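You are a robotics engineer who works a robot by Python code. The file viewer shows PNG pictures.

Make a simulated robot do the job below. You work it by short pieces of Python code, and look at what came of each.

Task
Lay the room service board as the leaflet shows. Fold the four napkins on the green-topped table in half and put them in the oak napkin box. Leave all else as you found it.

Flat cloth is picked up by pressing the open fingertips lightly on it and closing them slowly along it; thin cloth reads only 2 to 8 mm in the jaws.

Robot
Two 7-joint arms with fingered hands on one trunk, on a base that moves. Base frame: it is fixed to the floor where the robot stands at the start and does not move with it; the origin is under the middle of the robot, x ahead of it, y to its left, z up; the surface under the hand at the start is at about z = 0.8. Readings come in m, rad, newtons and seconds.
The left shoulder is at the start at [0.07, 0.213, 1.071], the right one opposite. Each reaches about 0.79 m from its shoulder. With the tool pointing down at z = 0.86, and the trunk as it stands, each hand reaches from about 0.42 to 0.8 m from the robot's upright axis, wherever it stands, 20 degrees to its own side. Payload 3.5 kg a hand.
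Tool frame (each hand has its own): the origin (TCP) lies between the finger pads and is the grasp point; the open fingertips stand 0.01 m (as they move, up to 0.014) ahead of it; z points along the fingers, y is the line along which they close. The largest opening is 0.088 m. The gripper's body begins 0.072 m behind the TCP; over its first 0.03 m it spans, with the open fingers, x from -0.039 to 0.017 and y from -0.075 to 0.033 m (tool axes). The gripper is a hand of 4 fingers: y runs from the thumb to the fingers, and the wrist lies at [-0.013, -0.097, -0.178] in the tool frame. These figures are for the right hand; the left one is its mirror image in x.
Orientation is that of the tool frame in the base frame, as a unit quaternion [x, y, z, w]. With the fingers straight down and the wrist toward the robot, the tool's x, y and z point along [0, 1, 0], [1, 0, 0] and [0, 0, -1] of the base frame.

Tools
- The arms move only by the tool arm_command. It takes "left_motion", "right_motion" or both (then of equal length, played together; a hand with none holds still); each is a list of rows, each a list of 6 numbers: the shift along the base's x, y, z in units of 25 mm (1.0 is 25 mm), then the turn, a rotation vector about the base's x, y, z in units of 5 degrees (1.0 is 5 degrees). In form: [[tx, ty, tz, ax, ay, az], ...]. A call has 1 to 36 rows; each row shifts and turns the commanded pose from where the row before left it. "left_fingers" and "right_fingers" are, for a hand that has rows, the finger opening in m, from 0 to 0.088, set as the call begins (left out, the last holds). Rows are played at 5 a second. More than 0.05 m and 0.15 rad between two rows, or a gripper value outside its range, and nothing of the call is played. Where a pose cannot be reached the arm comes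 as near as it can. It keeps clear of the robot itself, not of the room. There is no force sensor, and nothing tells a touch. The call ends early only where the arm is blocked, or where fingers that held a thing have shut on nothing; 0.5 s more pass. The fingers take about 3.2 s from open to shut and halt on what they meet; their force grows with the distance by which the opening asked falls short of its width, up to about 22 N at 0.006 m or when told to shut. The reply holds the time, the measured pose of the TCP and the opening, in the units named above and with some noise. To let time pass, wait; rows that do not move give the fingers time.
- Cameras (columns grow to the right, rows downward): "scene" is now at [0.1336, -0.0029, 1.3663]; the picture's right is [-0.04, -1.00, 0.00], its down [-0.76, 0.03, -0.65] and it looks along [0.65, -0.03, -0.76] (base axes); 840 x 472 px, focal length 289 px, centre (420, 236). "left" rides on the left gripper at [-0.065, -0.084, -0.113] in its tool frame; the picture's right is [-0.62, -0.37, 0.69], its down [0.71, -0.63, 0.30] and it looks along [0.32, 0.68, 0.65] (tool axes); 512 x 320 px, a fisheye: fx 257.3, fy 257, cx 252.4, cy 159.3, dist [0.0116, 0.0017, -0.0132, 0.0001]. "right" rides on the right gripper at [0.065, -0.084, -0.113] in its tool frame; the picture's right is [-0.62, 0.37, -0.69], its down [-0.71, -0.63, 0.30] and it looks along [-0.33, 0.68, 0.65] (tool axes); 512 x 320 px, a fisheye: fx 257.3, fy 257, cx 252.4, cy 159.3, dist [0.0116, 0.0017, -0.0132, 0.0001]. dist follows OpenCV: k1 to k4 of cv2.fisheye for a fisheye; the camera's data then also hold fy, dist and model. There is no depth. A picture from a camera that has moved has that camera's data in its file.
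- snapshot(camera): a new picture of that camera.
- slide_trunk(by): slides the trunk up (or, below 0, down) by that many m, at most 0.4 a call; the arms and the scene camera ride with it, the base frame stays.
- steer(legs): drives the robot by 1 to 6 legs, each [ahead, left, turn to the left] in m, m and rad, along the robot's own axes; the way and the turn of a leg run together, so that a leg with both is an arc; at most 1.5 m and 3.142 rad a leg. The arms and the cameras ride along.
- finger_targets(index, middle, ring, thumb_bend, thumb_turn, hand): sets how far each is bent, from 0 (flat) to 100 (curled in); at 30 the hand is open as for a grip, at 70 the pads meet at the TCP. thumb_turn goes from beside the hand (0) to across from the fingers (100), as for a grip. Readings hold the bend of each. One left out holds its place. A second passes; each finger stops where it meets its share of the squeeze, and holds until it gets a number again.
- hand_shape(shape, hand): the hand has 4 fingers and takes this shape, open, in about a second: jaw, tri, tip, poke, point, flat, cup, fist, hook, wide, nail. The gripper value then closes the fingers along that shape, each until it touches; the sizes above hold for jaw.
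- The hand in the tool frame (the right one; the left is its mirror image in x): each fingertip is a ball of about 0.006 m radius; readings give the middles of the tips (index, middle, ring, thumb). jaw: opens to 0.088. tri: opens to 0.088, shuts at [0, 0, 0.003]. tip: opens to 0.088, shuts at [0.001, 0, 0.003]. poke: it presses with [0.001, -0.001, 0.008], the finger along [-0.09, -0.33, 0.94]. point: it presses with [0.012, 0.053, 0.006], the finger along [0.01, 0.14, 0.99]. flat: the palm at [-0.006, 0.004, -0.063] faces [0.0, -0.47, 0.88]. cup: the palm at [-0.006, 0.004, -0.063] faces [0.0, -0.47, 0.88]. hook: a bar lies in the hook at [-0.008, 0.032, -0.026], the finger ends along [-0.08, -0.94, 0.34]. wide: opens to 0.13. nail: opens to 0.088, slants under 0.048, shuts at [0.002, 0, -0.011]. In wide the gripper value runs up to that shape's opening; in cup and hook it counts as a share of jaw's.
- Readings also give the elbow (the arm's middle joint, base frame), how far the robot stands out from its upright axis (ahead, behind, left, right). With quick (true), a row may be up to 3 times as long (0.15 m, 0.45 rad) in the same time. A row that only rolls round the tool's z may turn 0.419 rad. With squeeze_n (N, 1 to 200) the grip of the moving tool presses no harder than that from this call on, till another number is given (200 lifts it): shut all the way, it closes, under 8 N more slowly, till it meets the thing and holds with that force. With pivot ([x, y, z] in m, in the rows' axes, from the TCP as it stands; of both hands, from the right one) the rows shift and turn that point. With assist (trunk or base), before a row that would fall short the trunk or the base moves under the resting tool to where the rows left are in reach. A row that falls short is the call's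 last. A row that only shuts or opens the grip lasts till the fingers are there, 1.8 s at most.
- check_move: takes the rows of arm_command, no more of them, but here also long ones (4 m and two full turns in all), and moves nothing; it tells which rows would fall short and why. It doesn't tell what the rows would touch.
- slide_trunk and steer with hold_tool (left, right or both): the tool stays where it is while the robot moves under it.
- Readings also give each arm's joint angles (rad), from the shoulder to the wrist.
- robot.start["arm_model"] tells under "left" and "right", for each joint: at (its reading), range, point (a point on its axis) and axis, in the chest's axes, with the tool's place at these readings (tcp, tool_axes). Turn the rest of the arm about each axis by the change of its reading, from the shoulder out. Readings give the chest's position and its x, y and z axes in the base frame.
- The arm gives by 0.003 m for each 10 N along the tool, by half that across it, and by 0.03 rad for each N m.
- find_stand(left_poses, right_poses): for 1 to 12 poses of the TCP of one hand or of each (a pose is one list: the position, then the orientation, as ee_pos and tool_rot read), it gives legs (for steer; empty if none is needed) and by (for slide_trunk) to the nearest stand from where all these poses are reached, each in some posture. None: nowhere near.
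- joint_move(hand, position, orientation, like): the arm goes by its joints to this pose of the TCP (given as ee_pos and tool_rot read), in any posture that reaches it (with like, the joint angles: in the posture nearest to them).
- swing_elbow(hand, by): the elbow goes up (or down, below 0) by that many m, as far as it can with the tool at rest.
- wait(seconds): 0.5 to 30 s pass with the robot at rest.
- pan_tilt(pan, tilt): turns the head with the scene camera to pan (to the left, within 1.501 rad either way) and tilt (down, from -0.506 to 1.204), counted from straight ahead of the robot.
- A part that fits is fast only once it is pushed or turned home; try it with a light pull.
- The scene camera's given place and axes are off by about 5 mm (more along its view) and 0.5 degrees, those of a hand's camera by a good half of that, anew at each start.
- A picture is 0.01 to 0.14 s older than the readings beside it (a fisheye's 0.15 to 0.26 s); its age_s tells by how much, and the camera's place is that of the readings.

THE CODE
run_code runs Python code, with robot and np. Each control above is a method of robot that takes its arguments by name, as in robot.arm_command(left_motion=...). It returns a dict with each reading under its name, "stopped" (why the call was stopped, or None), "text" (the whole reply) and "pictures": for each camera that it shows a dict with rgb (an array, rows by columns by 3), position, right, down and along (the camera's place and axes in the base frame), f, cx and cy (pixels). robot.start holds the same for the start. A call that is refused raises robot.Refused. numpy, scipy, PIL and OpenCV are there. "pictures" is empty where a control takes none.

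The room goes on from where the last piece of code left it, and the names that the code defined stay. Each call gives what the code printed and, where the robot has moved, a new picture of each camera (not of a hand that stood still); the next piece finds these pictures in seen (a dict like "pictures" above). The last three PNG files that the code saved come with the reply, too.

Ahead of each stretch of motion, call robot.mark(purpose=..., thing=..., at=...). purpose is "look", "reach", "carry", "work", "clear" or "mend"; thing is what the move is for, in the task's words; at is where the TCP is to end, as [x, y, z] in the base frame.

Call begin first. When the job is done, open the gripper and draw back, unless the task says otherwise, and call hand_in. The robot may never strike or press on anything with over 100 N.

Request:
begin()

```text
The code runs in /workdir/runs/start0.
t: 0.0
left_ee_pos: [0.4495, 0.2677, 0.9272]
left_tool_rot: [0.706, 0.708, -0.002, -0.001]
left_finger_gap: 0.0876
left_shape: jaw
left_bend: [30.0, 30.0, 30.0, 30.0, 97.0]
left_fingertips: [[-0.0045, 0.0491, 0.0017], [0.0086, 0.0499, 0.003], [0.0233, 0.0497, 0.0006], [0.0001, -0.0502, 0.0014]]
left_joint angles: [2.653, 0.99, 0.649, 2.288, 0.998, 0.155, -0.428]
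left_elbow: [0.173, 0.45, 1.2159]
right_ee_pos: [0.5167, -0.2279, 0.9368]
right_tool_rot: [0.707, 0.707, -0.005, -0.002]
right_finger_gap: 0.0876
right_shape: jaw
right_bend: [30.0, 30.0, 30.0, 30.0, 97.0]
right_fingertips: [[0.0058, 0.0488, 0.002], [-0.009, 0.0503, 0.003], [-0.0219, 0.0497, 0.0001], [0.0005, -0.0494, 0.0007]]
right_joint angles: [2.677, 0.449, 0.321, 2.049, 0.489, 0.002, -0.258]
right_elbow: [0.215, -0.3331, 1.3001]
trunk travel left (down, up): [-0.634, 0.206]
robot x, y, heading: [0.003, 0.0009, -0.001]
stands out: [0.58, 0.26, 0.52, 0.4]
chest position: [0.0028, 0.0004, 1.0708]
chest axes: [[1.0, 0.0, -0.0026], [0.0, 1.0, -0.0004], [0.0026, 0.0004, 1.0]]
head pan, tilt: [-0.044, 0.859]
at 0 s; pictures: scene, right, left
```

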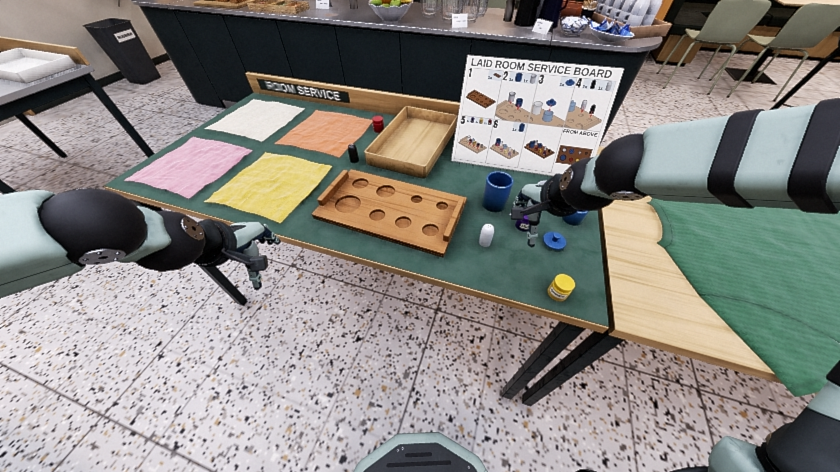

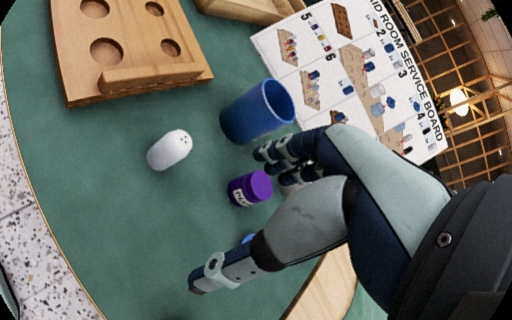

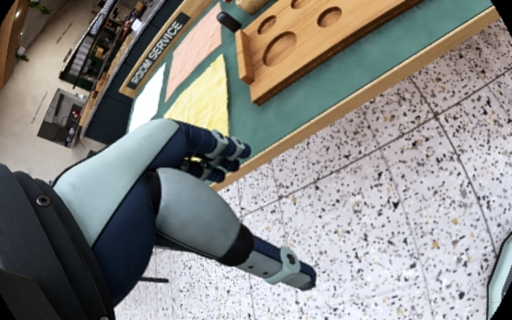

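```python
from PIL import Image
import cv2, json
st=robot.start
print(st.keys())
P=st['pictures']
for k,v in P.items():
    print(k,{a:b for a,b in v.items() if a!='rgb'})
def crop(img,box,s,name):
    x0,y0,x1,y1=box
    im=Image.fromarray(img[y0:y1,x0:x1]).resize(((x1-x0)*s,(y1-y0)*s),Image.LANCZOS); im.save(name)
crop(P['scene']['rgb'],(440,45,640,185),6,'a.png')
crop(P['scene']['rgb'],(300,90,630,330),4,'b.png')
crop(P['right']['rgb'],(230,0,460,190),5,'c.png')
print(st['arm_model'])
```

```text
dict_keys(['stopped', 'text', 't', 'left_ee_pos', 'left_tool_rot', 'left_finger_gap', 'left_shape', 'left_bend', 'left_fingertips', 'left_joint angles', 'left_elbow', 'right_ee_pos', 'right_tool_rot', 'right_finger_gap', 'right_shape', 'right_bend', 'right_fingertips', 'right_joint angles', 'right_elbow', 'trunk travel left (down, up)', 'robot x, y, heading', 'stands out', 'chest position', 'chest axes', 'head pan, tilt', 'pictures', 'arm_model'])
scene {'position': array([ 0.1336, -0.0029,  1.3663]), 'right': array([-4.320e-02, -9.991e-01,  5.000e-04]), 'down': array([-0.7576,  0.0324, -0.6519]), 'along': array([ 0.6512, -0.0286, -0.7583]), 'f': 289.0, 'cx': 420.0, 'cy': 236.0, 'age_s': 0.033}
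right {'position': array([ 0.4342, -0.1624,  1.0491]), 'right': array([ 0.3736, -0.6177,  0.692 ]), 'down': array([-0.6339, -0.7147, -0.2957]), 'along': array([ 0.6772, -0.3281, -0.6587]), 'f': 257.3, 'cx': 252.4, 'cy': 159.3, 'fy': 257.0, 'dist': array([ 0.0116,  0.0017, -0.0132,  0.0001]), 'model': 'fisheye', 'age_s': 0.188}
left {'position': array([0.3669, 0.2024, 1.0425]), 'right': array([-0.3719, -0.6211, -0.69  ]), 'down': array([-0.6319,  0.7138, -0.302 ]), 'along': array([ 0.6801,  0.3236, -0.6579]), 'f': 257.3, 'cx': 252.4, 'cy': 159.3, 'fy': 257.0, 'dist': array([ 0.0116,  0.0017, -0.0132,  0.0001]), 'model': 'fisheye', 'age_s': 0.235}
{'left': {'at': [2.65342, 0.98873, 0.64979, 2.28743, 0.99868, 0.15586, -0.42813], 'range': [[-1.15192, 2.96706], [-0.40143, 2.56563], [-2.56563, 2.56563], [0.03491, 2.51327], [-1.46608, 1.46608], [-2.00713, 2.00713], [-3.00197, 3.00197]], 'point': [[0.0672, 0.145, 0.0004], [0.0672, 0.2124, 0.0004], [0.0899, 0.2864, 0.0435], [0.1701, 0.4493, 0.1462], [0.3133, 0.284, 0.1], [0.3481, 0.2794, 0.0368], [0.3812, 0.2794, -0.0072]], 'axis': [[0.0, -1.0, -0.0004], [-0.8844, -0.0002, 0.4667], [-0.2565, -0.8352, -0.4865], [0.2247, 0.4381, -0.8704], [0.8109, 0.4113, 0.4163], [0.3327, -0.9092, 0.2503], [-0.6014, -0.0002, 0.7989]], 'slides': [False, False, False, False, False, False, False], 'tcp': [0.4449, 0.2668, -0.1411], 'tool_axes': [[-0.0011, 1.0, -0.0006], [1.0, 0.0011, -0.0005], [-0.0005, -0.0006, -1.0]]}, 'right': {'at': [2.67734, 0.4489, 0.32079, 2.04919, 0.48939, 0.00157, -0.25901], 'range': [[-1.15192, 2.96706], [-0.40143, 2.56563], [-2.56563, 2.56563], [0.03491, 2.51327], [-1.46608, 1.46608], [-2.00713, 2.00713], [-3.00197, 3.00197]], 'point': [[0.0672, -0.1458, 0.0003], [0.0672, -0.2133, 0.0002], [0.1027, -0.2518, 0.0716], [0.2119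, -0.3333, 0.2295], [0.3726, -0.2404, 0.105], [0.4157, -0.2406, 0.0469], [0.4486, -0.2408, 0.0029]], 'axis': [[0.0, -1.0, -0.0004], [0.8953, 0.0002, -0.4454], [0.4013, -0.4344, 0.8064], [-0.0988, 0.8547, 0.5096], [-0.7754, 0.2548, -0.5778], [-0.206, -0.967, -0.15], [0.5982, -0.0031, -0.8014]], 'slides': [False, False, False, False, False, False, False], 'tcp': [0.5118, -0.2287, -0.1314], 'tool_axes': [[0.0007, 1.0, -0.0034], [1.0, -0.0007, -0.0046], [-0.0046, -0.0034, -1.0]]}}
at 0 s; pictures: a.png, b.png, c.png
```

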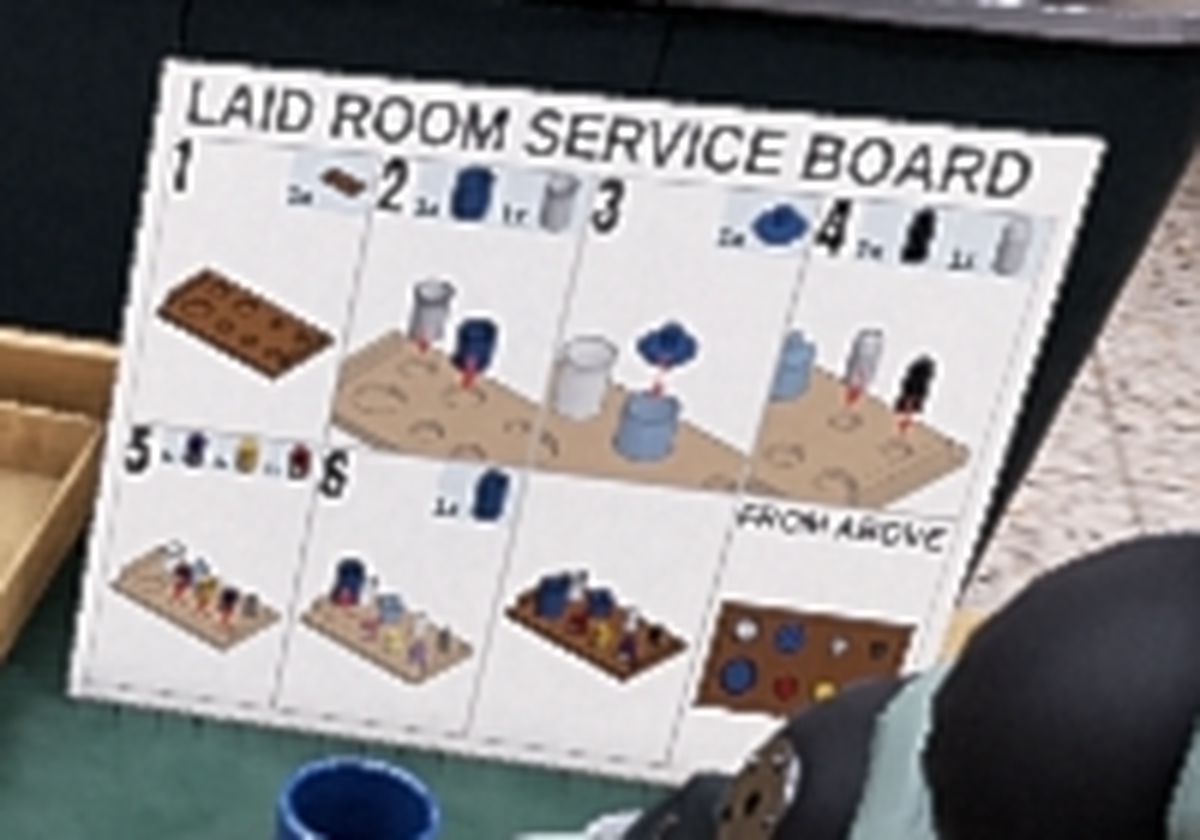

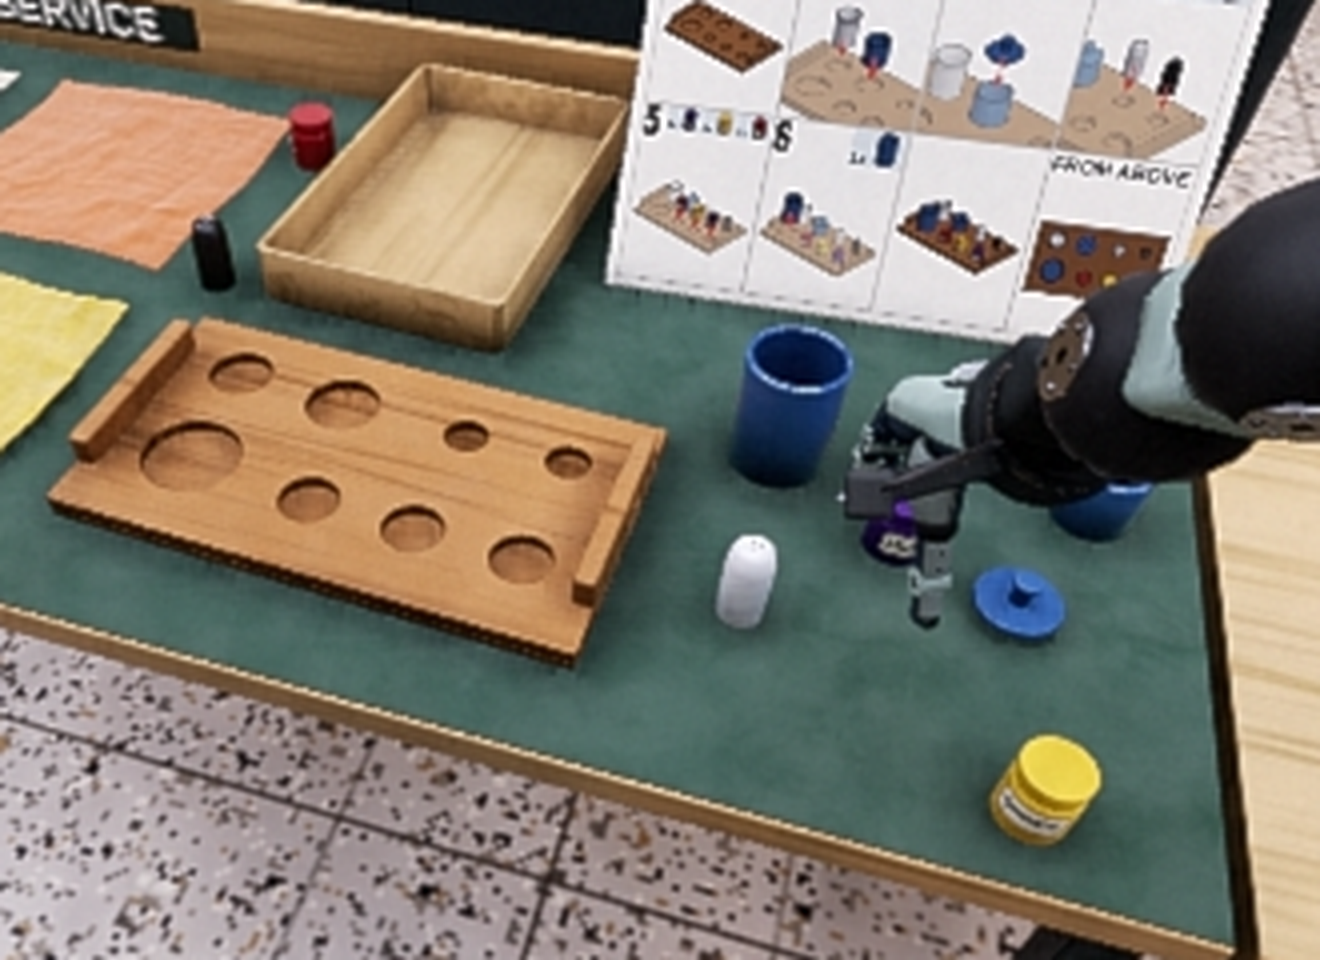

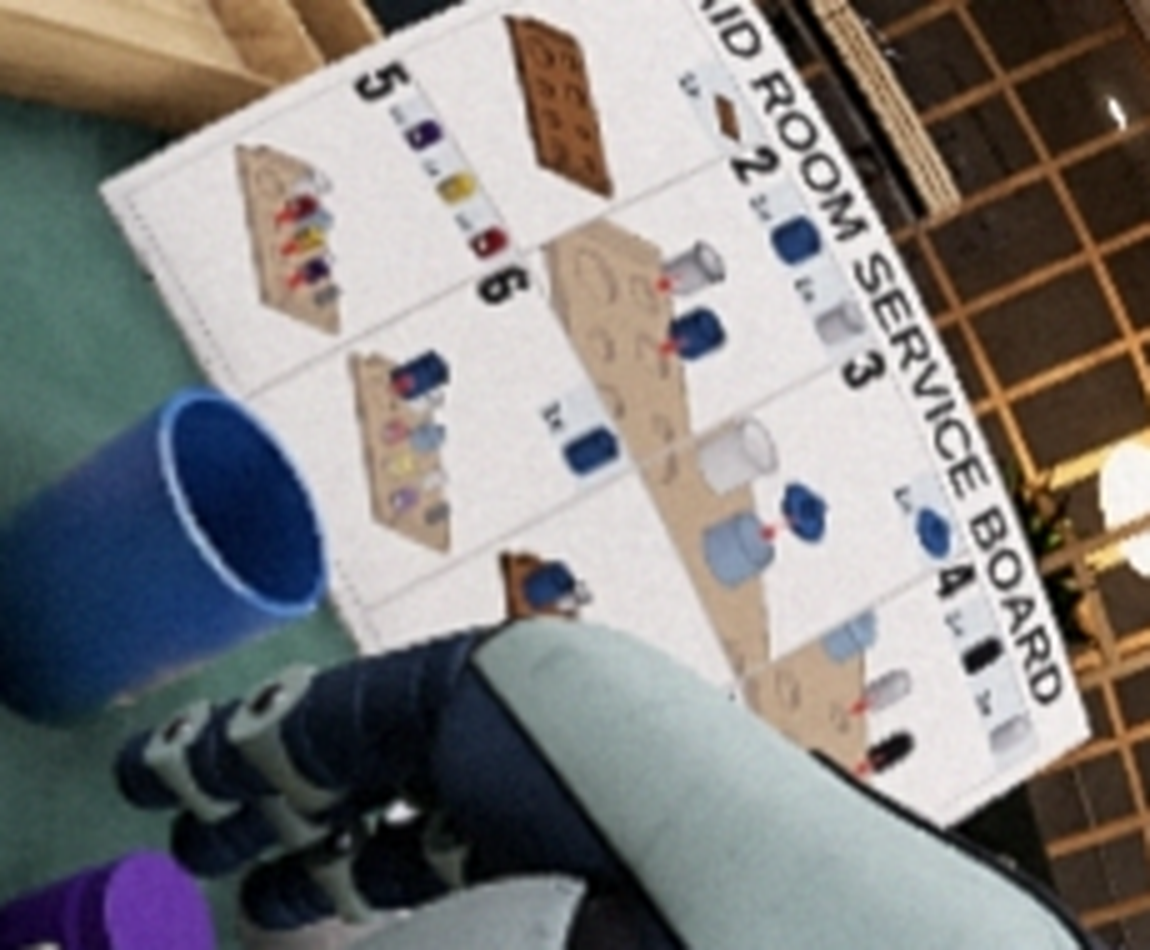

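```python
from scipy.spatial.transform import Rotation as Rot
np.set_printoptions(precision=4,suppress=True,linewidth=160)
def ray(c,u,v):
    if c.get('model')=='fisheye':
        K=np.array([[c['f'],0,c['cx']],[0,c['fy'],c['cy']],[0,0,1.]])
        x=(u-c['cx'])/c['f']; y=(v-c['cy'])/c['fy']
        td=np.hypot(x,y); k=c['dist']; th=td
        for _ in range(20):
            f=th*(1+k[0]*th**2+k[1]*th**4+k[2]*th**6+k[3]*th**8)-td
            df=1+3*k[0]*th**2+5*k[1]*th**4+7*k[2]*th**6+9*k[3]*th**8
            th-=f/df
        s=np.sin(th)/max(td,1e-9)
        d=c['right']*x*s+c['down']*y*s+c['along']*np.cos(th)
    else:
        d=c['right']*(u-c['cx'])/c['f']+c['down']*(v-c['cy'])/c['f']+c['along']
    return d/np.linalg.norm(d)
def onz(c,u,v,z):
    d=ray(c,u,v); return c['position']+d*(z-c['position'][2])/d[2]
def proj(c,p):
    p=np.atleast_2d(np.array(p,float))-c['position']
    x=p@c['right']; y=p@c['down']; z=p@c['along']
    if c.get('model')=='fisheye':
        r=np.hypot(x,y); th=np.arctan2(r,z); k=c['dist']
        td=th*(1+k[0]*th**2+k[1]*th**4+k[2]*th**6+k[3]*th**8)
        return np.stack([c['cx']+c['f']*td*x/r,c['cy']+c['fy']*td*y/r],1)
    return np.stack([c['cx']+c['f']*x/z,c['cy']+c['f']*y/z],1)
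def tri(obs):
    A=np.zeros((3,3));b=np.zeros(3)
    for c,u,v in obs:
        d=ray(c,u,v);M=np.eye(3)-np.outer(d,d);A+=M;b+=M@c['position']
    p=np.linalg.solve(A,b)
    return p,[np.linalg.norm(np.cross(ray(c,u,v),p-c['position'])) for c,u,v in obs]
def snap(cam,n=6):
    ims=[];cs=[]
    for i in range(n):
        r=robot.snapshot(camera=cam); c=r['pictures'][cam]; ims.append(c['rgb'].astype(float)); cs.append(c)
    c=dict(cs[-1]); c['rgb']=np.clip(np.mean(ims,0),0,255).astype(np.uint8)
    for k in ['position','right','down','along']: c[k]=np.mean([x[k] for x in cs],0)
    return c
S0=snap('scene');R0=snap('right');L0=snap('left')
for n,uv in dict(fl=(107,187),fr=(607,330),bl=(250,92),br=(601,213)).items(): print(n,onz(S0,*uv,0.8))
def ortho(c,z,xr,yr,res=0.001,name=None):
    xs=np.arange(xr[1],xr[0],-res); ys=np.arange(yr[1],yr[0],-res)
    X,Y=np.meshgrid(xs,ys,indexing='ij')
    uv=proj(c,np.stack([X.ravel(),Y.ravel(),np.full(X.size,z)],1)).reshape(*X.shape,2).astype(np.float32)
    im=cv2.remap(c['rgb'],uv[...,0],uv[...,1],cv2.INTER_CUBIC)
    if name:
        o=im.copy()
        for x in np.arange(np.ceil(xr[0]*10)/10,xr[1],0.1):
            r=int(round((xr[1]-x)/res)); cv2.line(o,(0,r),(12,r),(255,0,0),1); cv2.putText(o,'%.1f'%x,(14,r+4),0,0.4,(255,0,0),1)
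        for y in np.arange(np.ceil(yr[0]*10)/10,yr[1],0.1):
            r=int(round((yr[1]-y)/res)); cv2.line(o,(r,0),(r,12),(255,0,0),1); cv2.putText(o,'%.1f'%y,(r-10,24),0,0.4,(255,0,0),1)
        Image.fromarray(o).save(name)
    return im
ortho(S0,0.8,(0.25,1.35),(-0.6,0.95),0.00125,'a.png')
crop(R0['rgb'],(0,0,512,320),3,'b.png')
crop(S0['rgb'],(480,150,640,310),7,'c.png')
```

```text
fl [0.8555 0.9125 0.8   ]
fr [ 0.3536 -0.3909  0.8   ]
bl [1.5098 0.706  0.8   ]
br [ 0.6825 -0.5297  0.8   ]
at 0 s; pictures: a.png, b.png, c.png
```

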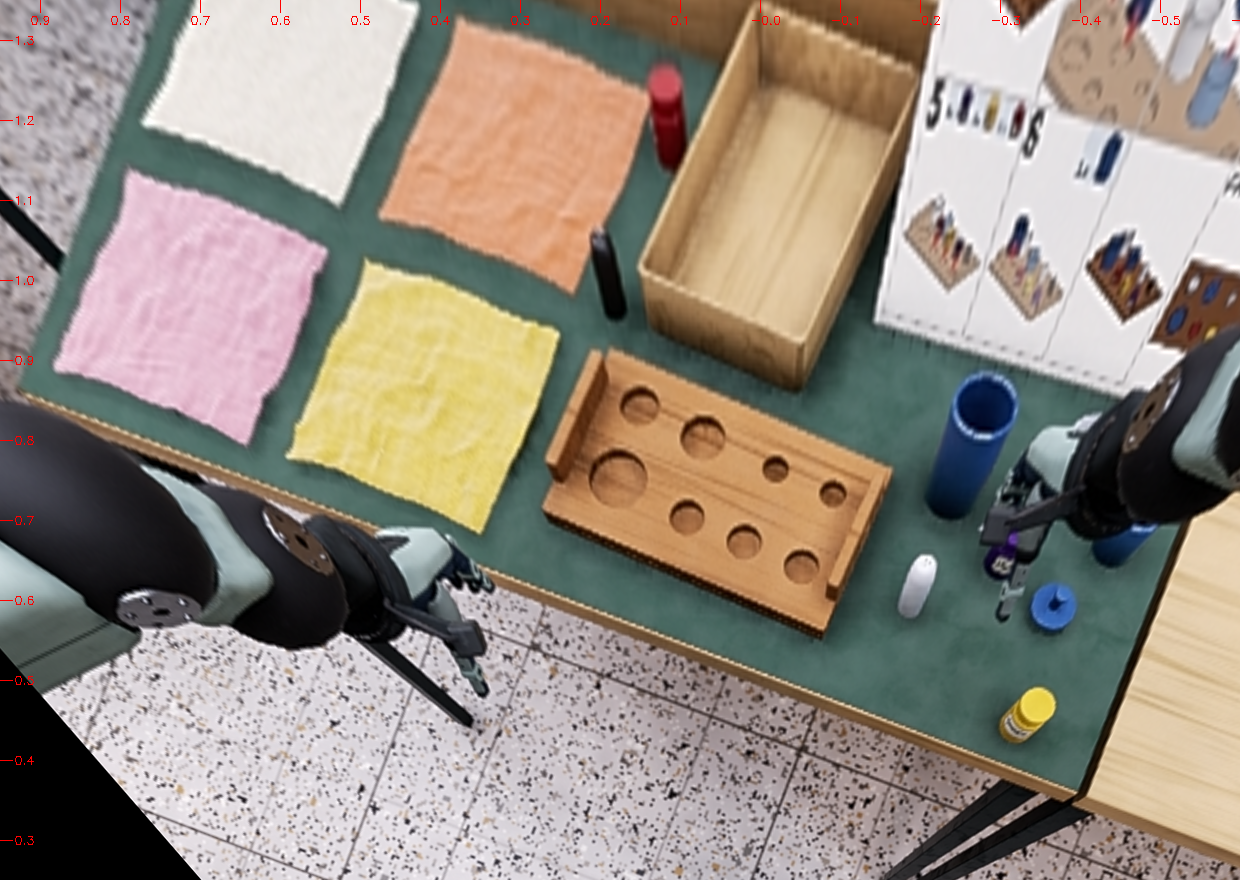

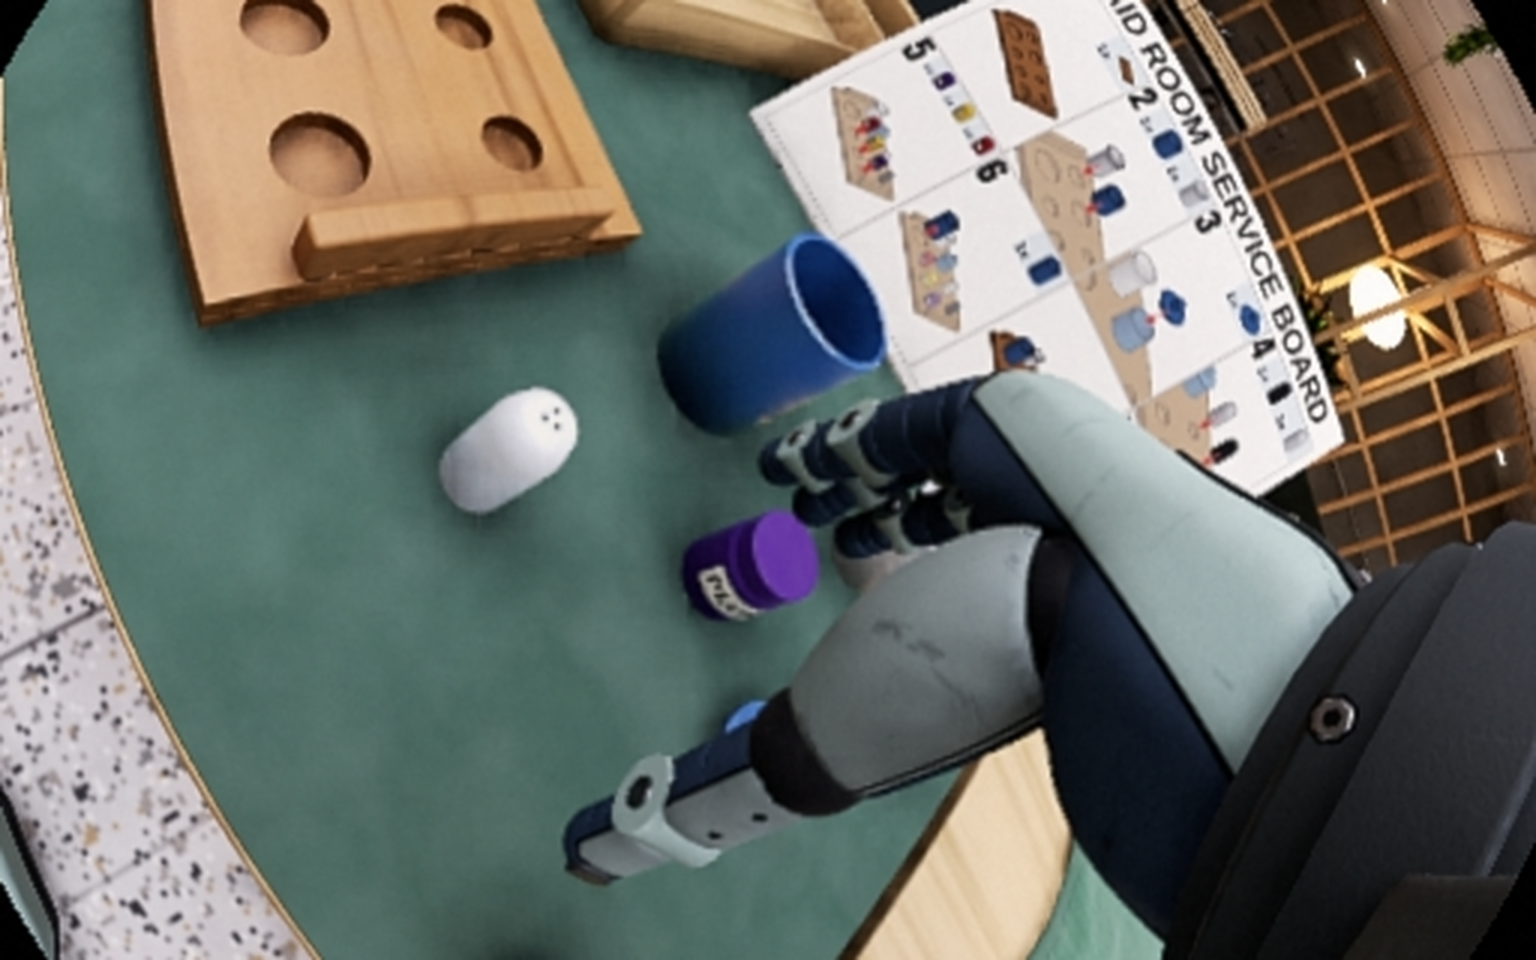

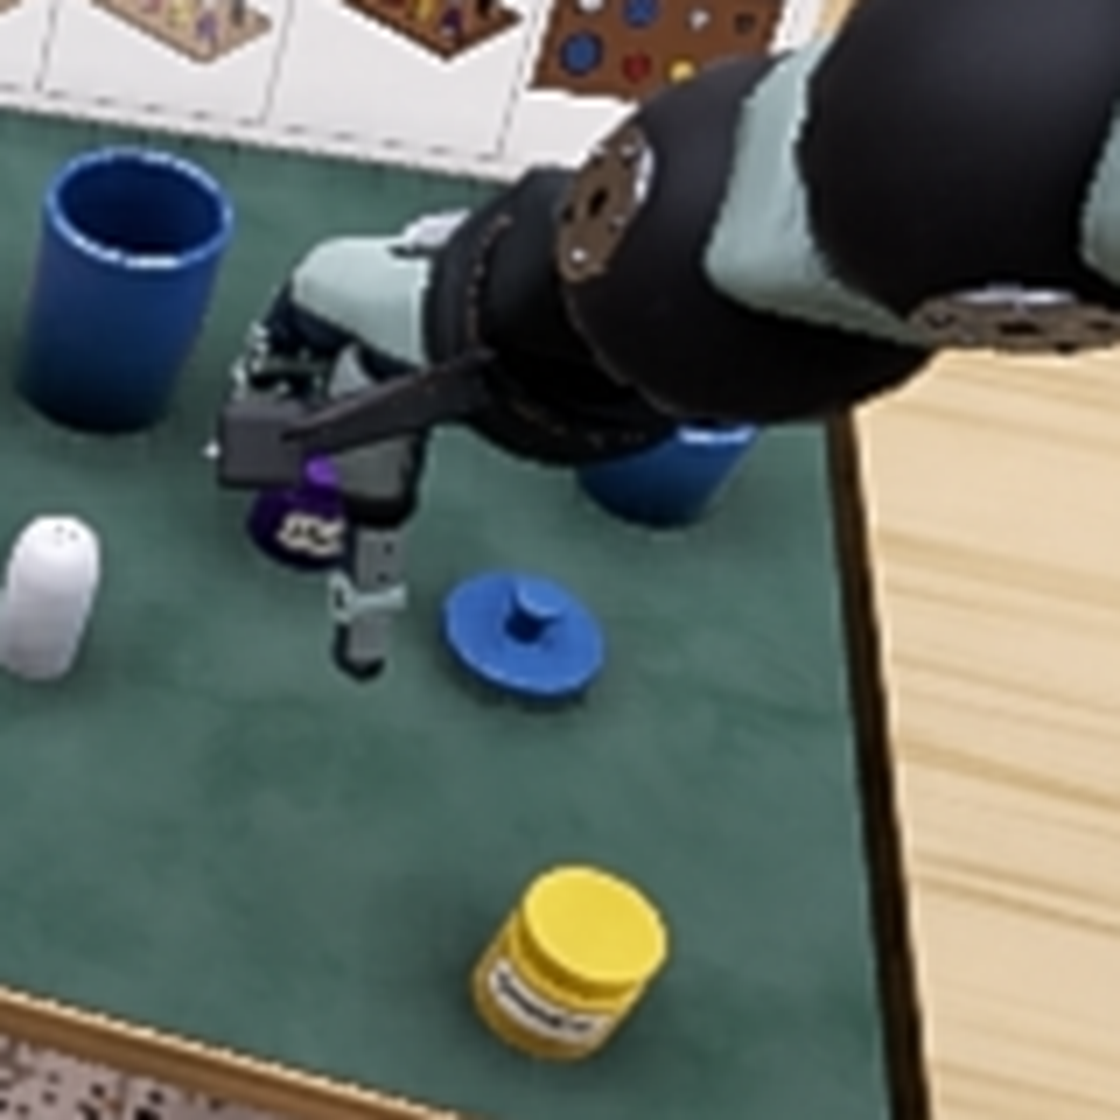

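```python
def zoom(c,box,s,name,pts=None,curves=None,grid=10):
    img=c['rgb'] if isinstance(c,dict) else c
    x0,y0,x1,y1=[int(v) for v in box]
    x0=max(x0,0);y0=max(y0,0);x1=min(x1,img.shape[1]);y1=min(y1,img.shape[0])
    im=cv2.resize(img[y0:y1,x0:x1],None,fx=s,fy=s,interpolation=cv2.INTER_CUBIC)
    T=lambda u,v:(int(round((u-x0+.5)*s-.5)),int(round((v-y0+.5)*s-.5)))
    if grid:
        for u in range((x0//grid+1)*grid,x1,grid):
            a=T(u,0)[0]; cv2.line(im,(a,0),(a,8),(255,0,0),1)
            if u%(2*grid)==0: cv2.putText(im,str(u),(a-12,20),0,0.4,(255,0,0),1)
        for v in range((y0//grid+1)*grid,y1,grid):
            a=T(0,v)[1]; cv2.line(im,(0,a),(8,a),(255,0,0),1)
            if v%(2*grid)==0: cv2.putText(im,str(v),(10,a+4),0,0.4,(255,0,0),1)
    if pts is not None:
        for u,v in pts: cv2.drawMarker(im,T(u,v),(0,255,0),cv2.MARKER_CROSS,9,1)
    if curves is not None:
        for cu in curves:
            for u,v in cu: cv2.circle(im,T(u,v),1,(0,255,255),-1)
    if name: Image.fromarray(im).save(name)
    return im
zoom(S0,(305,160,475,265),8,'a.png')
zoom(R0,(40,0,230,120),7,'b.png')
zoom(L0,(200,0,420,120),6,'c.png')
```

```text
at 0 s; pictures: a.png, b.png, c.png
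```

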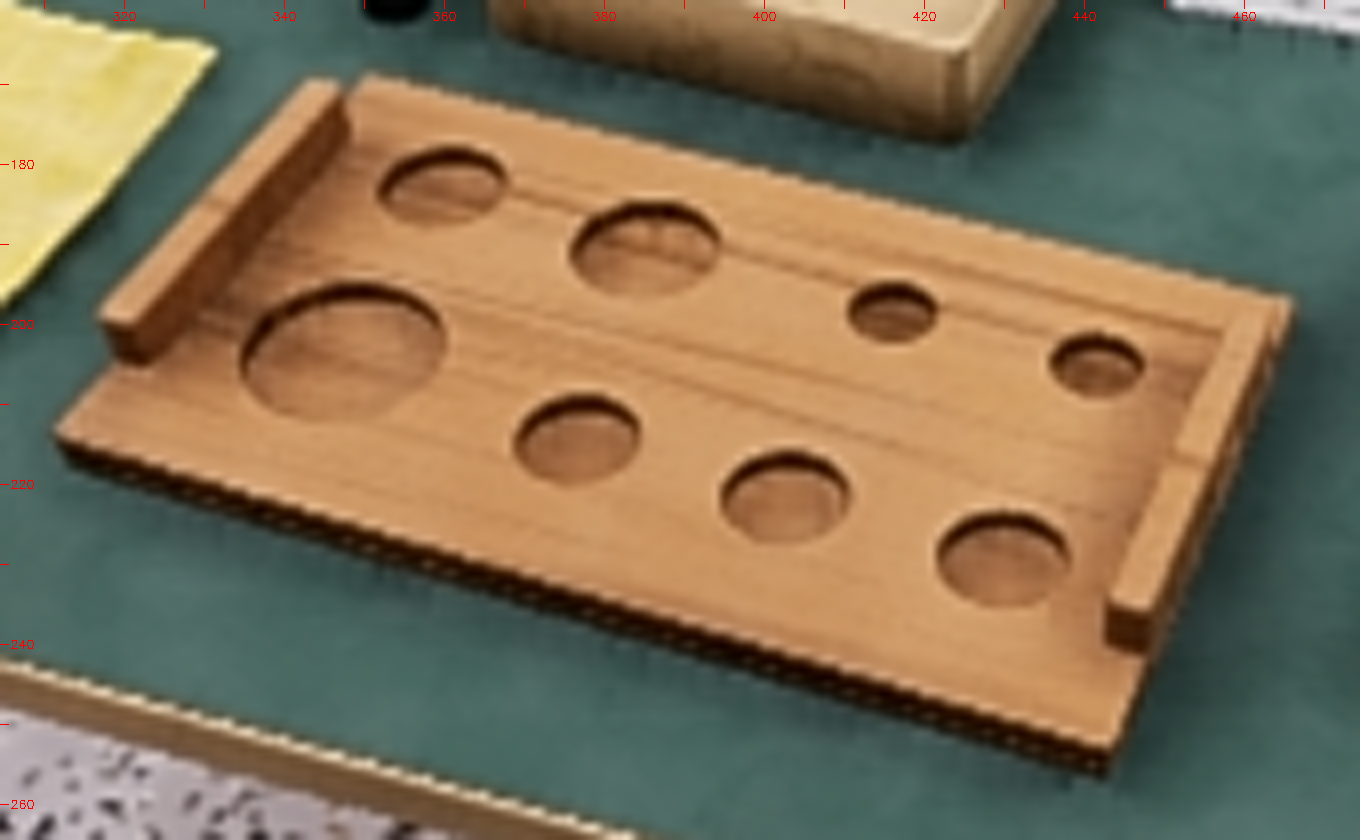

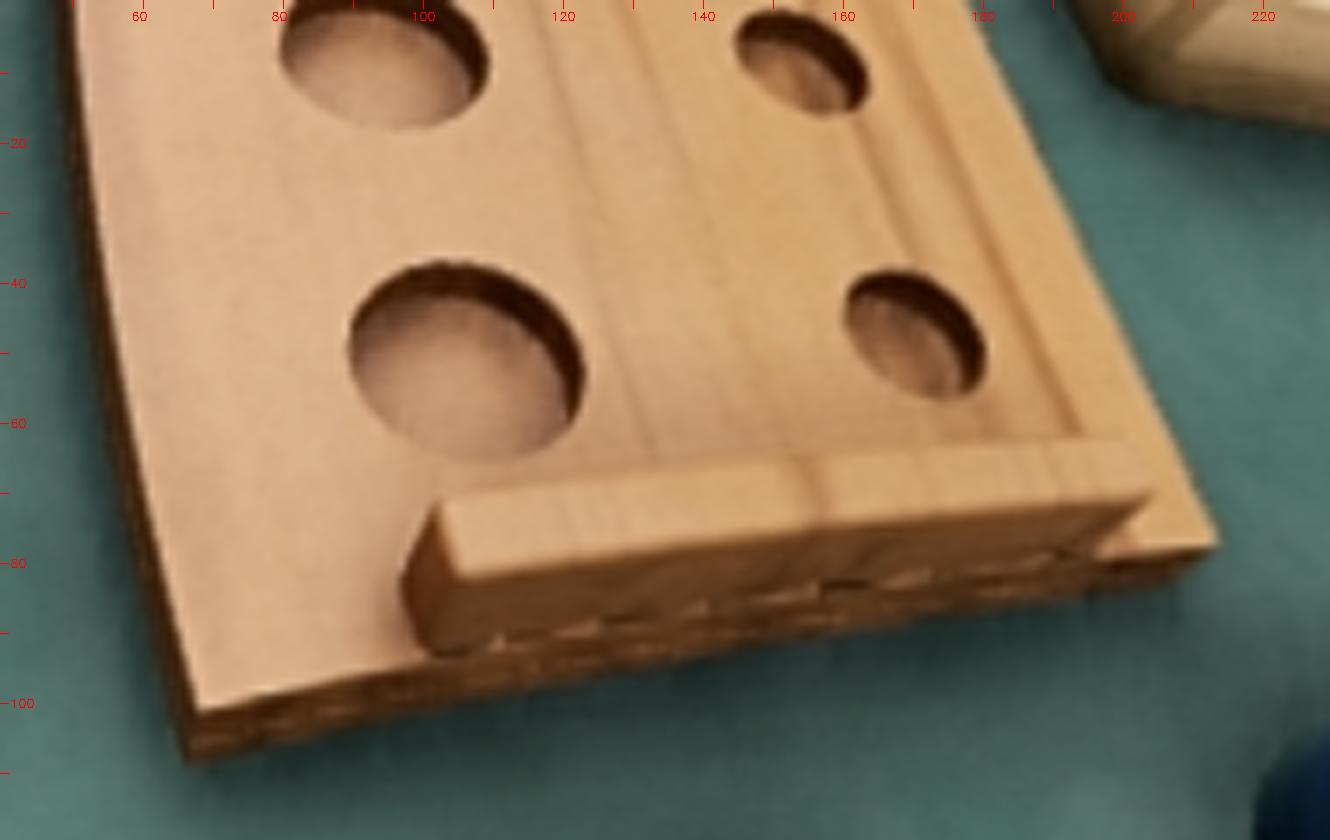

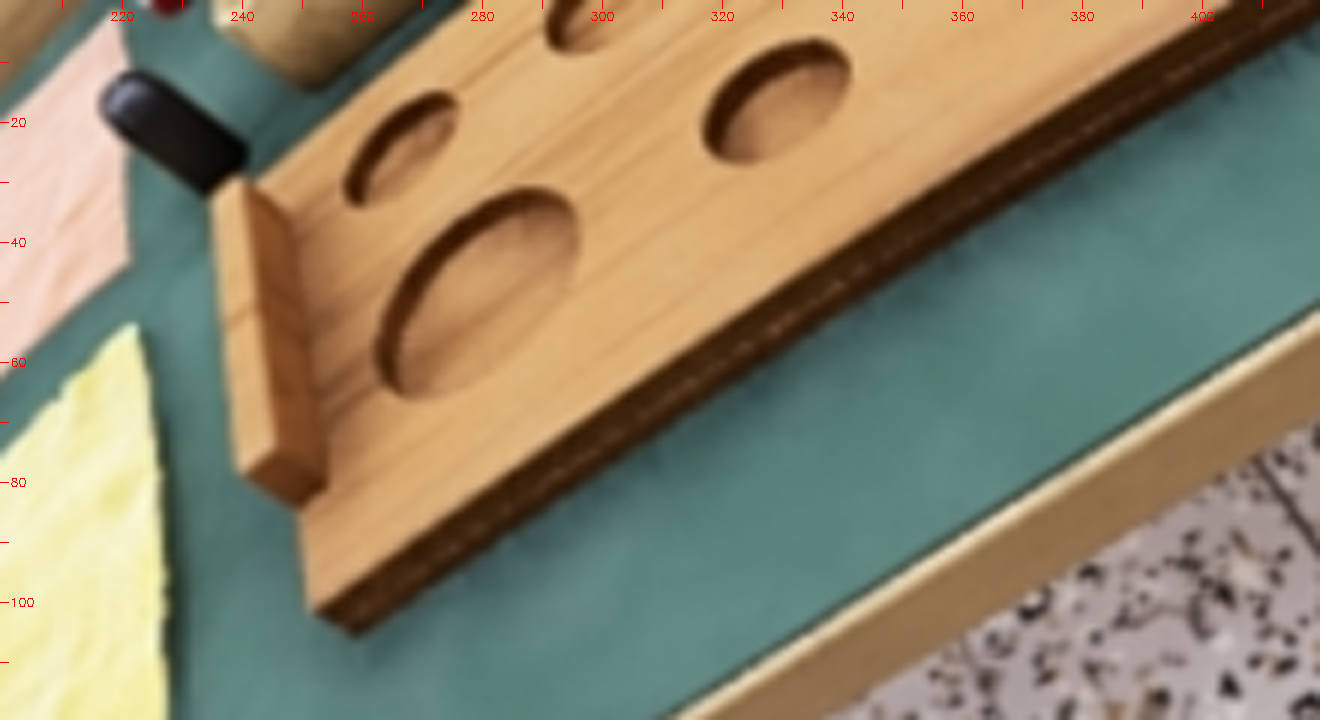

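```python
def Z(box,s,x,y): return (box[0]+(x+.5)/s-.5, box[1]+(y+.5)/s-.5)
bS=(305,160);bR=(40,0);bL=(200,0)
F={'c_nr':[(S0,*Z(bS,8,1112,748)),(R0,*Z(bR,7,197,712))],
'c_fr':[(S0,*Z(bS,8,1297,300)),(R0,*Z(bR,7,1221,545))],
'c_nr_b':[(S0,*Z(bS,8,1106,781)),(R0,*Z(bR,7,187,766))],
'c_nl':[(S0,*Z(bS,8,52,432)),(L0,*Z(bL,6,309,609))],
'c_nl_b':[(S0,*Z(bS,8,68,464)),(L0,*Z(bL,6,357,640))],
'plum':[(S0,*Z(bS,8,1003,559)),(R0,*Z(bR,7,467,362))],
'honey':[(S0,*Z(bS,8,785,498)),(R0,*Z(bR,7,384,54))],
'pep':[(S0,*Z(bS,8,1097,366)),(R0,*Z(bR,7,915,335))],
'salt':[(S0,*Z(bS,8,892,313)),(R0,*Z(bR,7,802,62))],
'mug':[(S0,*Z(bS,8,343,353)),(L0,*Z(bL,6,478,293))],
'cream':[(S0,*Z(bS,8,443,186)),(L0,*Z(bL,6,401,149))],
'jam':[(S0,*Z(bS,8,577,440)),(L0,*Z(bL,6,777,101))],
'ynap':[(S0,*Z(bS,8,219,47)),(L0,*Z(bL,6,136,322))],
'rail':[(S0,*Z(bS,8,1150,610)),(R0,*Z(bR,7,457,577))],
}
for k,o in F.items(): print(k,*tri(o))
for n,(u,v) in dict(mugtop=(498.8,179.5)).items():
    print(tri([(S0,u,v),(R0,278.5,100.5)]))
print(tri([(S0,489,226.3),(R0,184,139)]))
print(onz(S0,420,432,0.3),onz(S0,420,432,0.2))
print(st['text'])
```

```text
c_nr [ 0.539  -0.079   0.8225] [np.float64(0.005567083304547383), np.float64(0.005567083304547408)]
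c_fr [ 0.7486 -0.1623  0.8047] [np.float64(0.00710108885251807), np.float64(0.00710108885251806)]
c_nr_b [ 0.5401 -0.0786  0.805 ] [np.float64(0.005600140733960565), np.float64(0.005600140733960757)]
c_nl [0.7121 0.2713 0.8005] [np.float64(0.0020059017803411273), np.float64(0.00200590178034121)]
c_nl_b [0.7185 0.2731 0.777 ] [np.float64(0.0029653660060358694), np.float64(0.002965366006036059)]
plum [ 0.6194 -0.051   0.815 ] [np.float64(0.0066007537974291895), np.float64(0.006600753797429293)]
honey [0.6521 0.0191 0.8114] [np.float64(0.006841544402865125), np.float64(0.0068415444028651256)]
pep [ 0.7119 -0.0879  0.8099] [np.float64(0.006833129245368312), np.float64(0.006833129245368313)]
salt [ 0.743  -0.0177  0.809 ] [np.float64(0.006946672213113948), np.float64(0.006946672213113945)]
mug [0.7408 0.1739 0.8058] [np.float64(0.002701843259972932), np.float64(0.002701843259972967)]
cream [0.8314 0.1469 0.8065] [np.float64(0.00258632207645129), np.float64(0.0025863220764511053)]
jam [0.6869 0.0884 0.8117] [np.float64(0.0032238061430654914), np.float64(0.003223806143065354)]
ynap [0.9531 0.2546 0.787 ] [np.float64(0.0014191139590793533), np.float64(0.0014191139590794138)]
rail [ 0.5729 -0.0917  0.843 ] [np.float64(0.006228399651266891), np.float64(0.006228399651267026)]
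(array([ 0.7961, -0.2591,  0.8339]), [np.float64(0.0029536083913920914), np.float64(0.002953608391391904)])
(array([ 0.569 , -0.1817,  0.8789]), [np.float64(0.004701272804239004), np.float64(0.004701272804239051)])
[ 0.2556 -0.0088  0.3   ] [ 0.2671 -0.0093  0.2   ]
t: 0.0
left_ee_pos: [0.4495, 0.2677, 0.9272]
left_tool_rot: [0.706, 0.708, -0.002, -0.001]
left_finger_gap: 0.0876
left_shape: jaw
left_bend: [30.0, 30.0, 30.0, 30.0, 97.0]
left_fingertips: [[-0.0045, 0.0491, 0.0017], [0.0086, 0.0499, 0.003], [0.0233, 0.0497, 0.0006], [0.0001, -0.0502, 0.0014]]
left_joint angles: [2.653, 0.99, 0.649, 2.288, 0.998, 0.155, -0.428]
left_elbow: [0.173, 0.45, 1.2159]
right_ee_pos: [0.5167, -0.2279, 0.9368]
right_tool_rot: [0.707, 0.707, -0.005, -0.002]
right_finger_gap: 0.0876
right_shape: jaw
right_bend: [30.0, 30.0, 30.0, 30.0, 97.0]
right_fingertips: [[0.0058, 0.0488, 0.002], [-0.009, 0.0503, 0.003], [-0.0219, 0.0497, 0.0001], [0.0005, -0.0494, 0.0007]]
right_joint angles: [2.677, 0.449, 0.321, 2.049, 0.489, 0.002, -0.258]
right_elbow: [0.215, -0.3331, 1.3001]
trunk travel left (down, up): [-0.634, 0.206]
robot x, y, heading: [0.003, 0.0009, -0.001]
stands out: [0.58, 0.26, 0.52, 0.4]
chest position: [0.0028, 0.0004, 1.0708]
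chest axes: [[1.0, 0.0, -0.0026], [0.0, 1.0, -0.0004], [0.0026, 0.0004, 1.0]]
head pan, tilt: [-0.044, 0.859]
at 0 s; pictures: none, as the robot has not moved
```

```python
from scipy.optimize import least_squares
AM=st['arm_model']
def fk(hand,q,full=False):
    m=AM[hand]; R=np.eye(3); t=np.zeros(3); pts=[]
    for i in range(7):
        a=np.array(m['axis'][i]);a=a/np.linalg.norm(a);p=np.array(m['point'][i])
        pts.append(R@p+t)
        Ri=Rot.from_rotvec(a*(q[i]-m['at'][i])).as_matrix()
        t=R@(p-Ri@p)+t; R=R@Ri
    T=R@np.array(m['tool_axes']).T; p=R@np.array(m['tcp'])+t
    return (p,T,np.array(pts)) if full else (p,T)
def Rz(a): return Rot.from_euler('z',a,degrees=True).as_matrix()
R_DOWN=np.array([[0,1,0],[1,0,0],[0,0,-1.]]).T
def toolR(yaw,pitch=0,roll=0):
    # yaw: heading of tool y (thumb->fingers); pitch>0: fingers lean forward (away from wrist)
    return Rz(yaw)@Rot.from_euler('y',-pitch,degrees=True).as_matrix()@Rot.from_euler('x',roll,degrees=True).as_matrix()@R_DOWN
def ik(hand,p,R,q0=None):
    m=AM[hand]; rg=np.array(m['range']); q0=np.array(m['at'] if q0 is None else q0)
    q0=np.clip(q0,rg[:,0]+0.031,rg[:,1]-0.031)
    def f(q):
        pp,T=fk(hand,q)
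        return np.r_[(pp-p)*100,Rot.from_matrix(T@R.T).as_rotvec()*20,(q-q0)*0.02]
    s=least_squares(f,q0,bounds=(rg[:,0]+0.03,rg[:,1]-0.03),max_nfev=60)
    return s.x,np.linalg.norm(s.fun[:3])/100,np.linalg.norm(s.fun[3:6])/20
for h in ['left','right']:
    p,T,pts=fk(h,AM[h]['at'],True); print(pts, np.linalg.norm(pts[3]-pts[1]),np.linalg.norm(pts[5]-pts[3]),np.linalg.norm(pts[6]-pts[5]))
TH=-21.06
U=np.array([np.cos(np.radians(TH)),np.sin(np.radians(TH)),0]);V=np.array([-U[1],U[0],0])
def uv(p): return np.array([p[0]*U[0]+p[1]*U[1],p[0]*V[0]+p[1]*V[1]])
def W(u,v,z): return U*u+V*v+np.array([0,0,z])
import time
t0=time.time()
for yaw in [0,30,60]:
    print('yaw',yaw)
    for x in [0.8,0.7,0.6,0.5,0.4,0.3,0.2]:
        row=''
        for y in [0.4,0.3,0.2,0.1,0,-0.1,-0.2,-0.3,-0.4,-0.5]:
            q,e,er=ik('right',np.array([x,y,0.84-1.07]),toolR(yaw))
            row+=' ok ' if e<0.002 and er<0.02 else ' -- '
        print(x,row)
print(time.time()-t0)
```

```text
[[ 0.0672  0.145   0.0004]
 [ 0.0672  0.2124  0.0004]
 [ 0.0899  0.2864  0.0435]
 [ 0.1701  0.4493  0.1462]
 [ 0.3133  0.284   0.1   ]
 [ 0.3481  0.2794  0.0368]
 [ 0.3812  0.2794 -0.0072]] 0.2965934254160061 0.2692923504297885 0.055060058118385574
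[[ 0.0672 -0.1458  0.0003]
 [ 0.0672 -0.2133  0.0002]
 [ 0.1027 -0.2518  0.0716]
 [ 0.2119 -0.3333  0.2295]
 [ 0.3726 -0.2404  0.105 ]
 [ 0.4157 -0.2406  0.0469]
 [ 0.4486 -0.2408  0.0029]] 0.2965073017650661 0.28891259924067003 0.0549404222772268
yaw 0
0.8  --  --  --  --  --  --  --  --  --  -- 
0.7  --  --  --  --  ok  ok  ok  ok  ok  -- 
0.6  --  --  --  ok  ok  ok  ok  ok  ok  ok 
0.5  --  --  --  ok  ok  ok  ok  ok  ok  ok 
0.4  --  --  --  ok  ok  ok  ok  ok  ok  ok 
0.3  --  --  --  --  ok  --  --  --  ok  ok 
0.2  --  --  --  --  --  --  --  --  --  ok 
yaw 30
0.8  --  --  --  --  --  --  --  --  --  -- 
0.7  --  --  --  --  ok  ok  ok  ok  --  -- 
0.6  --  --  --  ok  ok  ok  ok  ok  ok  ok 
0.5  --  --  ok  ok  ok  ok  ok  ok  ok  ok 
0.4  --  --  ok  ok  ok  ok  ok  ok  ok  ok 
0.3  --  --  --  ok  --  --  --  --  ok  ok 
0.2  --  --  --  --  --  --  --  --  ok  ok 
yaw 60
0.8  --  --  --  --  --  --  --  --  --  -- 
0.7  --  --  --  --  --  --  --  --  --  -- 
0.6  --  --  --  ok  ok  ok  ok  ok  ok  -- 
0.5  --  --  ok  ok  ok  ok  ok  ok  ok  ok 
0.4  --  --  ok  ok  ok  ok  ok  ok  ok  ok 
0.3  --  --  ok  ok  --  --  --  ok  ok  ok 
0.2  --  --  --  ok  --  --  --  --  ok  ok 
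8.085497617721558
at 0 s; pictures: none, as the robot has not moved
```

```python
items=dict(sugar=('right',0.77,-0.17,0.84),cream=('right',0.79,-0.08,0.84),lid=('right',0.67,-0.126,0.815),salt=('right',0.62,0.036,0.84),plum=('right',0.70,-0.048,0.83),honey=('right',0.53,-0.139,0.83),mug=('right',0.76,0.043,0.87),
 s_cream=('right',0.723,0.435,0.86),s_sugar=('right',0.712,0.35,0.88),s_mug=('right',0.629,0.428,0.88),s_salt=('right',0.70,0.25,0.85),s_honey=('right',0.606,0.255,0.84),s_plum=('right',0.60,0.177,0.84),
 pep=('left',0.83,0.51,0.84),s_pep=('left',0.698,0.175,0.85),s_jam=('left',0.611,0.33,0.84),jam=('left',1.03,0.517,0.83))
def margin(hand,q):
    rg=np.array(AM[hand]['range']); return np.minimum(q-rg[:,0],rg[:,1]-q).min()
def test(u0,v0,hd,zc,verbose=False):
    out={}
    for k,(h,u,v,z) in items.items():
        p=Rz(-hd)@np.array([u-u0,v-v0,z-zc]); oks=[]
        for yaw in ([-30,0,30,50] if h=='right' else [30,0,-30,-50]):
            q,e,er=ik(h,p,toolR(yaw-hd,20 if k=='jam' else 0))
            if e<0.002 and er<0.02: oks.append((yaw,round(margin(h,q),2)))
        out[k]=oks
    return out
for cfg in [(0.25,0.29,0,1.07),(0.22,0.27,8,1.07),(0.26,0.3,0,1.15)]:
    o=test(*cfg); print(cfg)
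    for k,v in o.items(): print('  ',k,[(a,float(b)) for a,b in v])
```

```text
(0.25, 0.29, 0, 1.07)
   sugar [(-30, 0.5), (0, 0.44), (30, 0.56), (50, 0.74)]
   cream [(-30, 0.59), (0, 0.53), (30, 0.59), (50, 0.69)]
   lid [(-30, 0.3), (0, 0.15), (30, 0.19), (50, 0.3)]
   salt [(30, 0.06), (50, 0.13)]
   plum [(-30, 0.3), (0, 0.3), (30, 0.28), (50, 0.37)]
   honey [(0, 0.03), (30, 0.03), (50, 0.03)]
   mug [(-30, 0.48), (0, 0.45), (30, 0.45), (50, 0.51)]
   s_cream [(0, 0.03), (30, 0.05), (50, 0.15)]
   s_sugar [(-30, 0.03), (0, 0.09), (30, 0.29), (50, 0.4)]
   s_mug [(30, 0.06), (50, 0.18)]
   s_salt [(-30, 0.1), (0, 0.29), (30, 0.36), (50, 0.42)]
   s_honey [(-30, 0.03), (0, 0.09), (30, 0.04), (50, 0.09)]
   s_plum [(-30, 0.03)]
   pep [(30, 0.43), (0, 0.79), (-30, 0.86), (-50, 0.9)]
   s_pep [(0, 0.05), (-30, 0.28), (-50, 0.4)]
   s_jam [(30, 0.15), (0, 0.09), (-30, 0.05), (-50, 0.1)]
   jam [(30, 0.22), (0, 0.64)]
(0.22, 0.27, 8, 1.07)
   sugar [(-30, 0.39), (0, 0.3), (30, 0.37), (50, 0.59)]
   cream [(-30, 0.53), (0, 0.43), (30, 0.47), (50, 0.59)]
   lid [(-30, 0.21), (0, 0.07), (30, 0.09), (50, 0.16)]
   salt [(30, 0.03), (50, 0.03)]
   plum [(-30, 0.29), (0, 0.2), (30, 0.3), (50, 0.23)]
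   honey [(0, 0.03), (30, 0.03), (50, 0.03)]
   mug [(-30, 0.49), (0, 0.4), (30, 0.38), (50, 0.43)]
   s_cream [(0, 0.03), (30, 0.14), (50, 0.24)]
   s_sugar [(-30, 0.03), (0, 0.16), (30, 0.37), (50, 0.48)]
   s_mug [(0, 0.03), (30, 0.12), (50, 0.25)]
   s_salt [(-30, 0.19), (0, 0.37), (30, 0.37), (50, 0.44)]
   s_honey [(-30, 0.04), (0, 0.11), (30, 0.06), (50, 0.1)]
   s_plum [(-30, 0.05)]
   pep [(30, 0.51), (0, 0.79), (-30, 0.84), (-50, 0.8)]
   s_pep [(0, 0.03), (-30, 0.19), (-50, 0.28)]
   s_jam [(30, 0.16), (0, 0.27), (-30, 0.24), (-50, 0.31)]
   jam []
(0.26, 0.3, 0, 1.15)
   sugar [(-30, 0.74), (0, 0.71), (30, 0.85), (50, 1.03)]
   cream [(-30, 0.75), (0, 0.77), (30, 0.83), (50, 0.94)]
   lid [(-30, 0.43), (0, 0.46), (30, 0.48), (50, 0.62)]
   salt [(-30, 0.03), (0, 0.03), (30, 0.14), (50, 0.26)]
   plum [(-30, 0.37), (0, 0.42), (30, 0.57), (50, 0.66)]
   honey [(-30, 0.09), (0, 0.17), (30, 0.19), (50, 0.23)]
   mug [(-30, 0.5), (0, 0.47), (30, 0.59), (50, 0.72)]
   s_cream [(0, 0.03), (30, 0.03), (50, 0.12)]
   s_sugar [(-30, 0.03), (0, 0.03), (30, 0.25), (50, 0.4)]
   s_mug [(30, 0.03), (50, 0.11)]
   s_salt [(-30, 0.05), (0, 0.24), (30, 0.39), (50, 0.45)]
   s_honey [(-30, 0.03), (0, 0.03), (30, 0.1), (50, 0.15)]
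   s_plum [(-30, 0.03), (50, 0.07)]
   pep [(30, 0.52), (0, 0.81), (-30, 0.9), (-50, 1.05)]
   s_pep [(0, 0.03), (-30, 0.22), (-50, 0.32)]
   s_jam [(30, 0.03), (0, 0.14), (-30, 0.15), (-50, 0.18)]
   jam [(0, 0.52)]
at 0 s; pictures: none, as the robot has not moved
```

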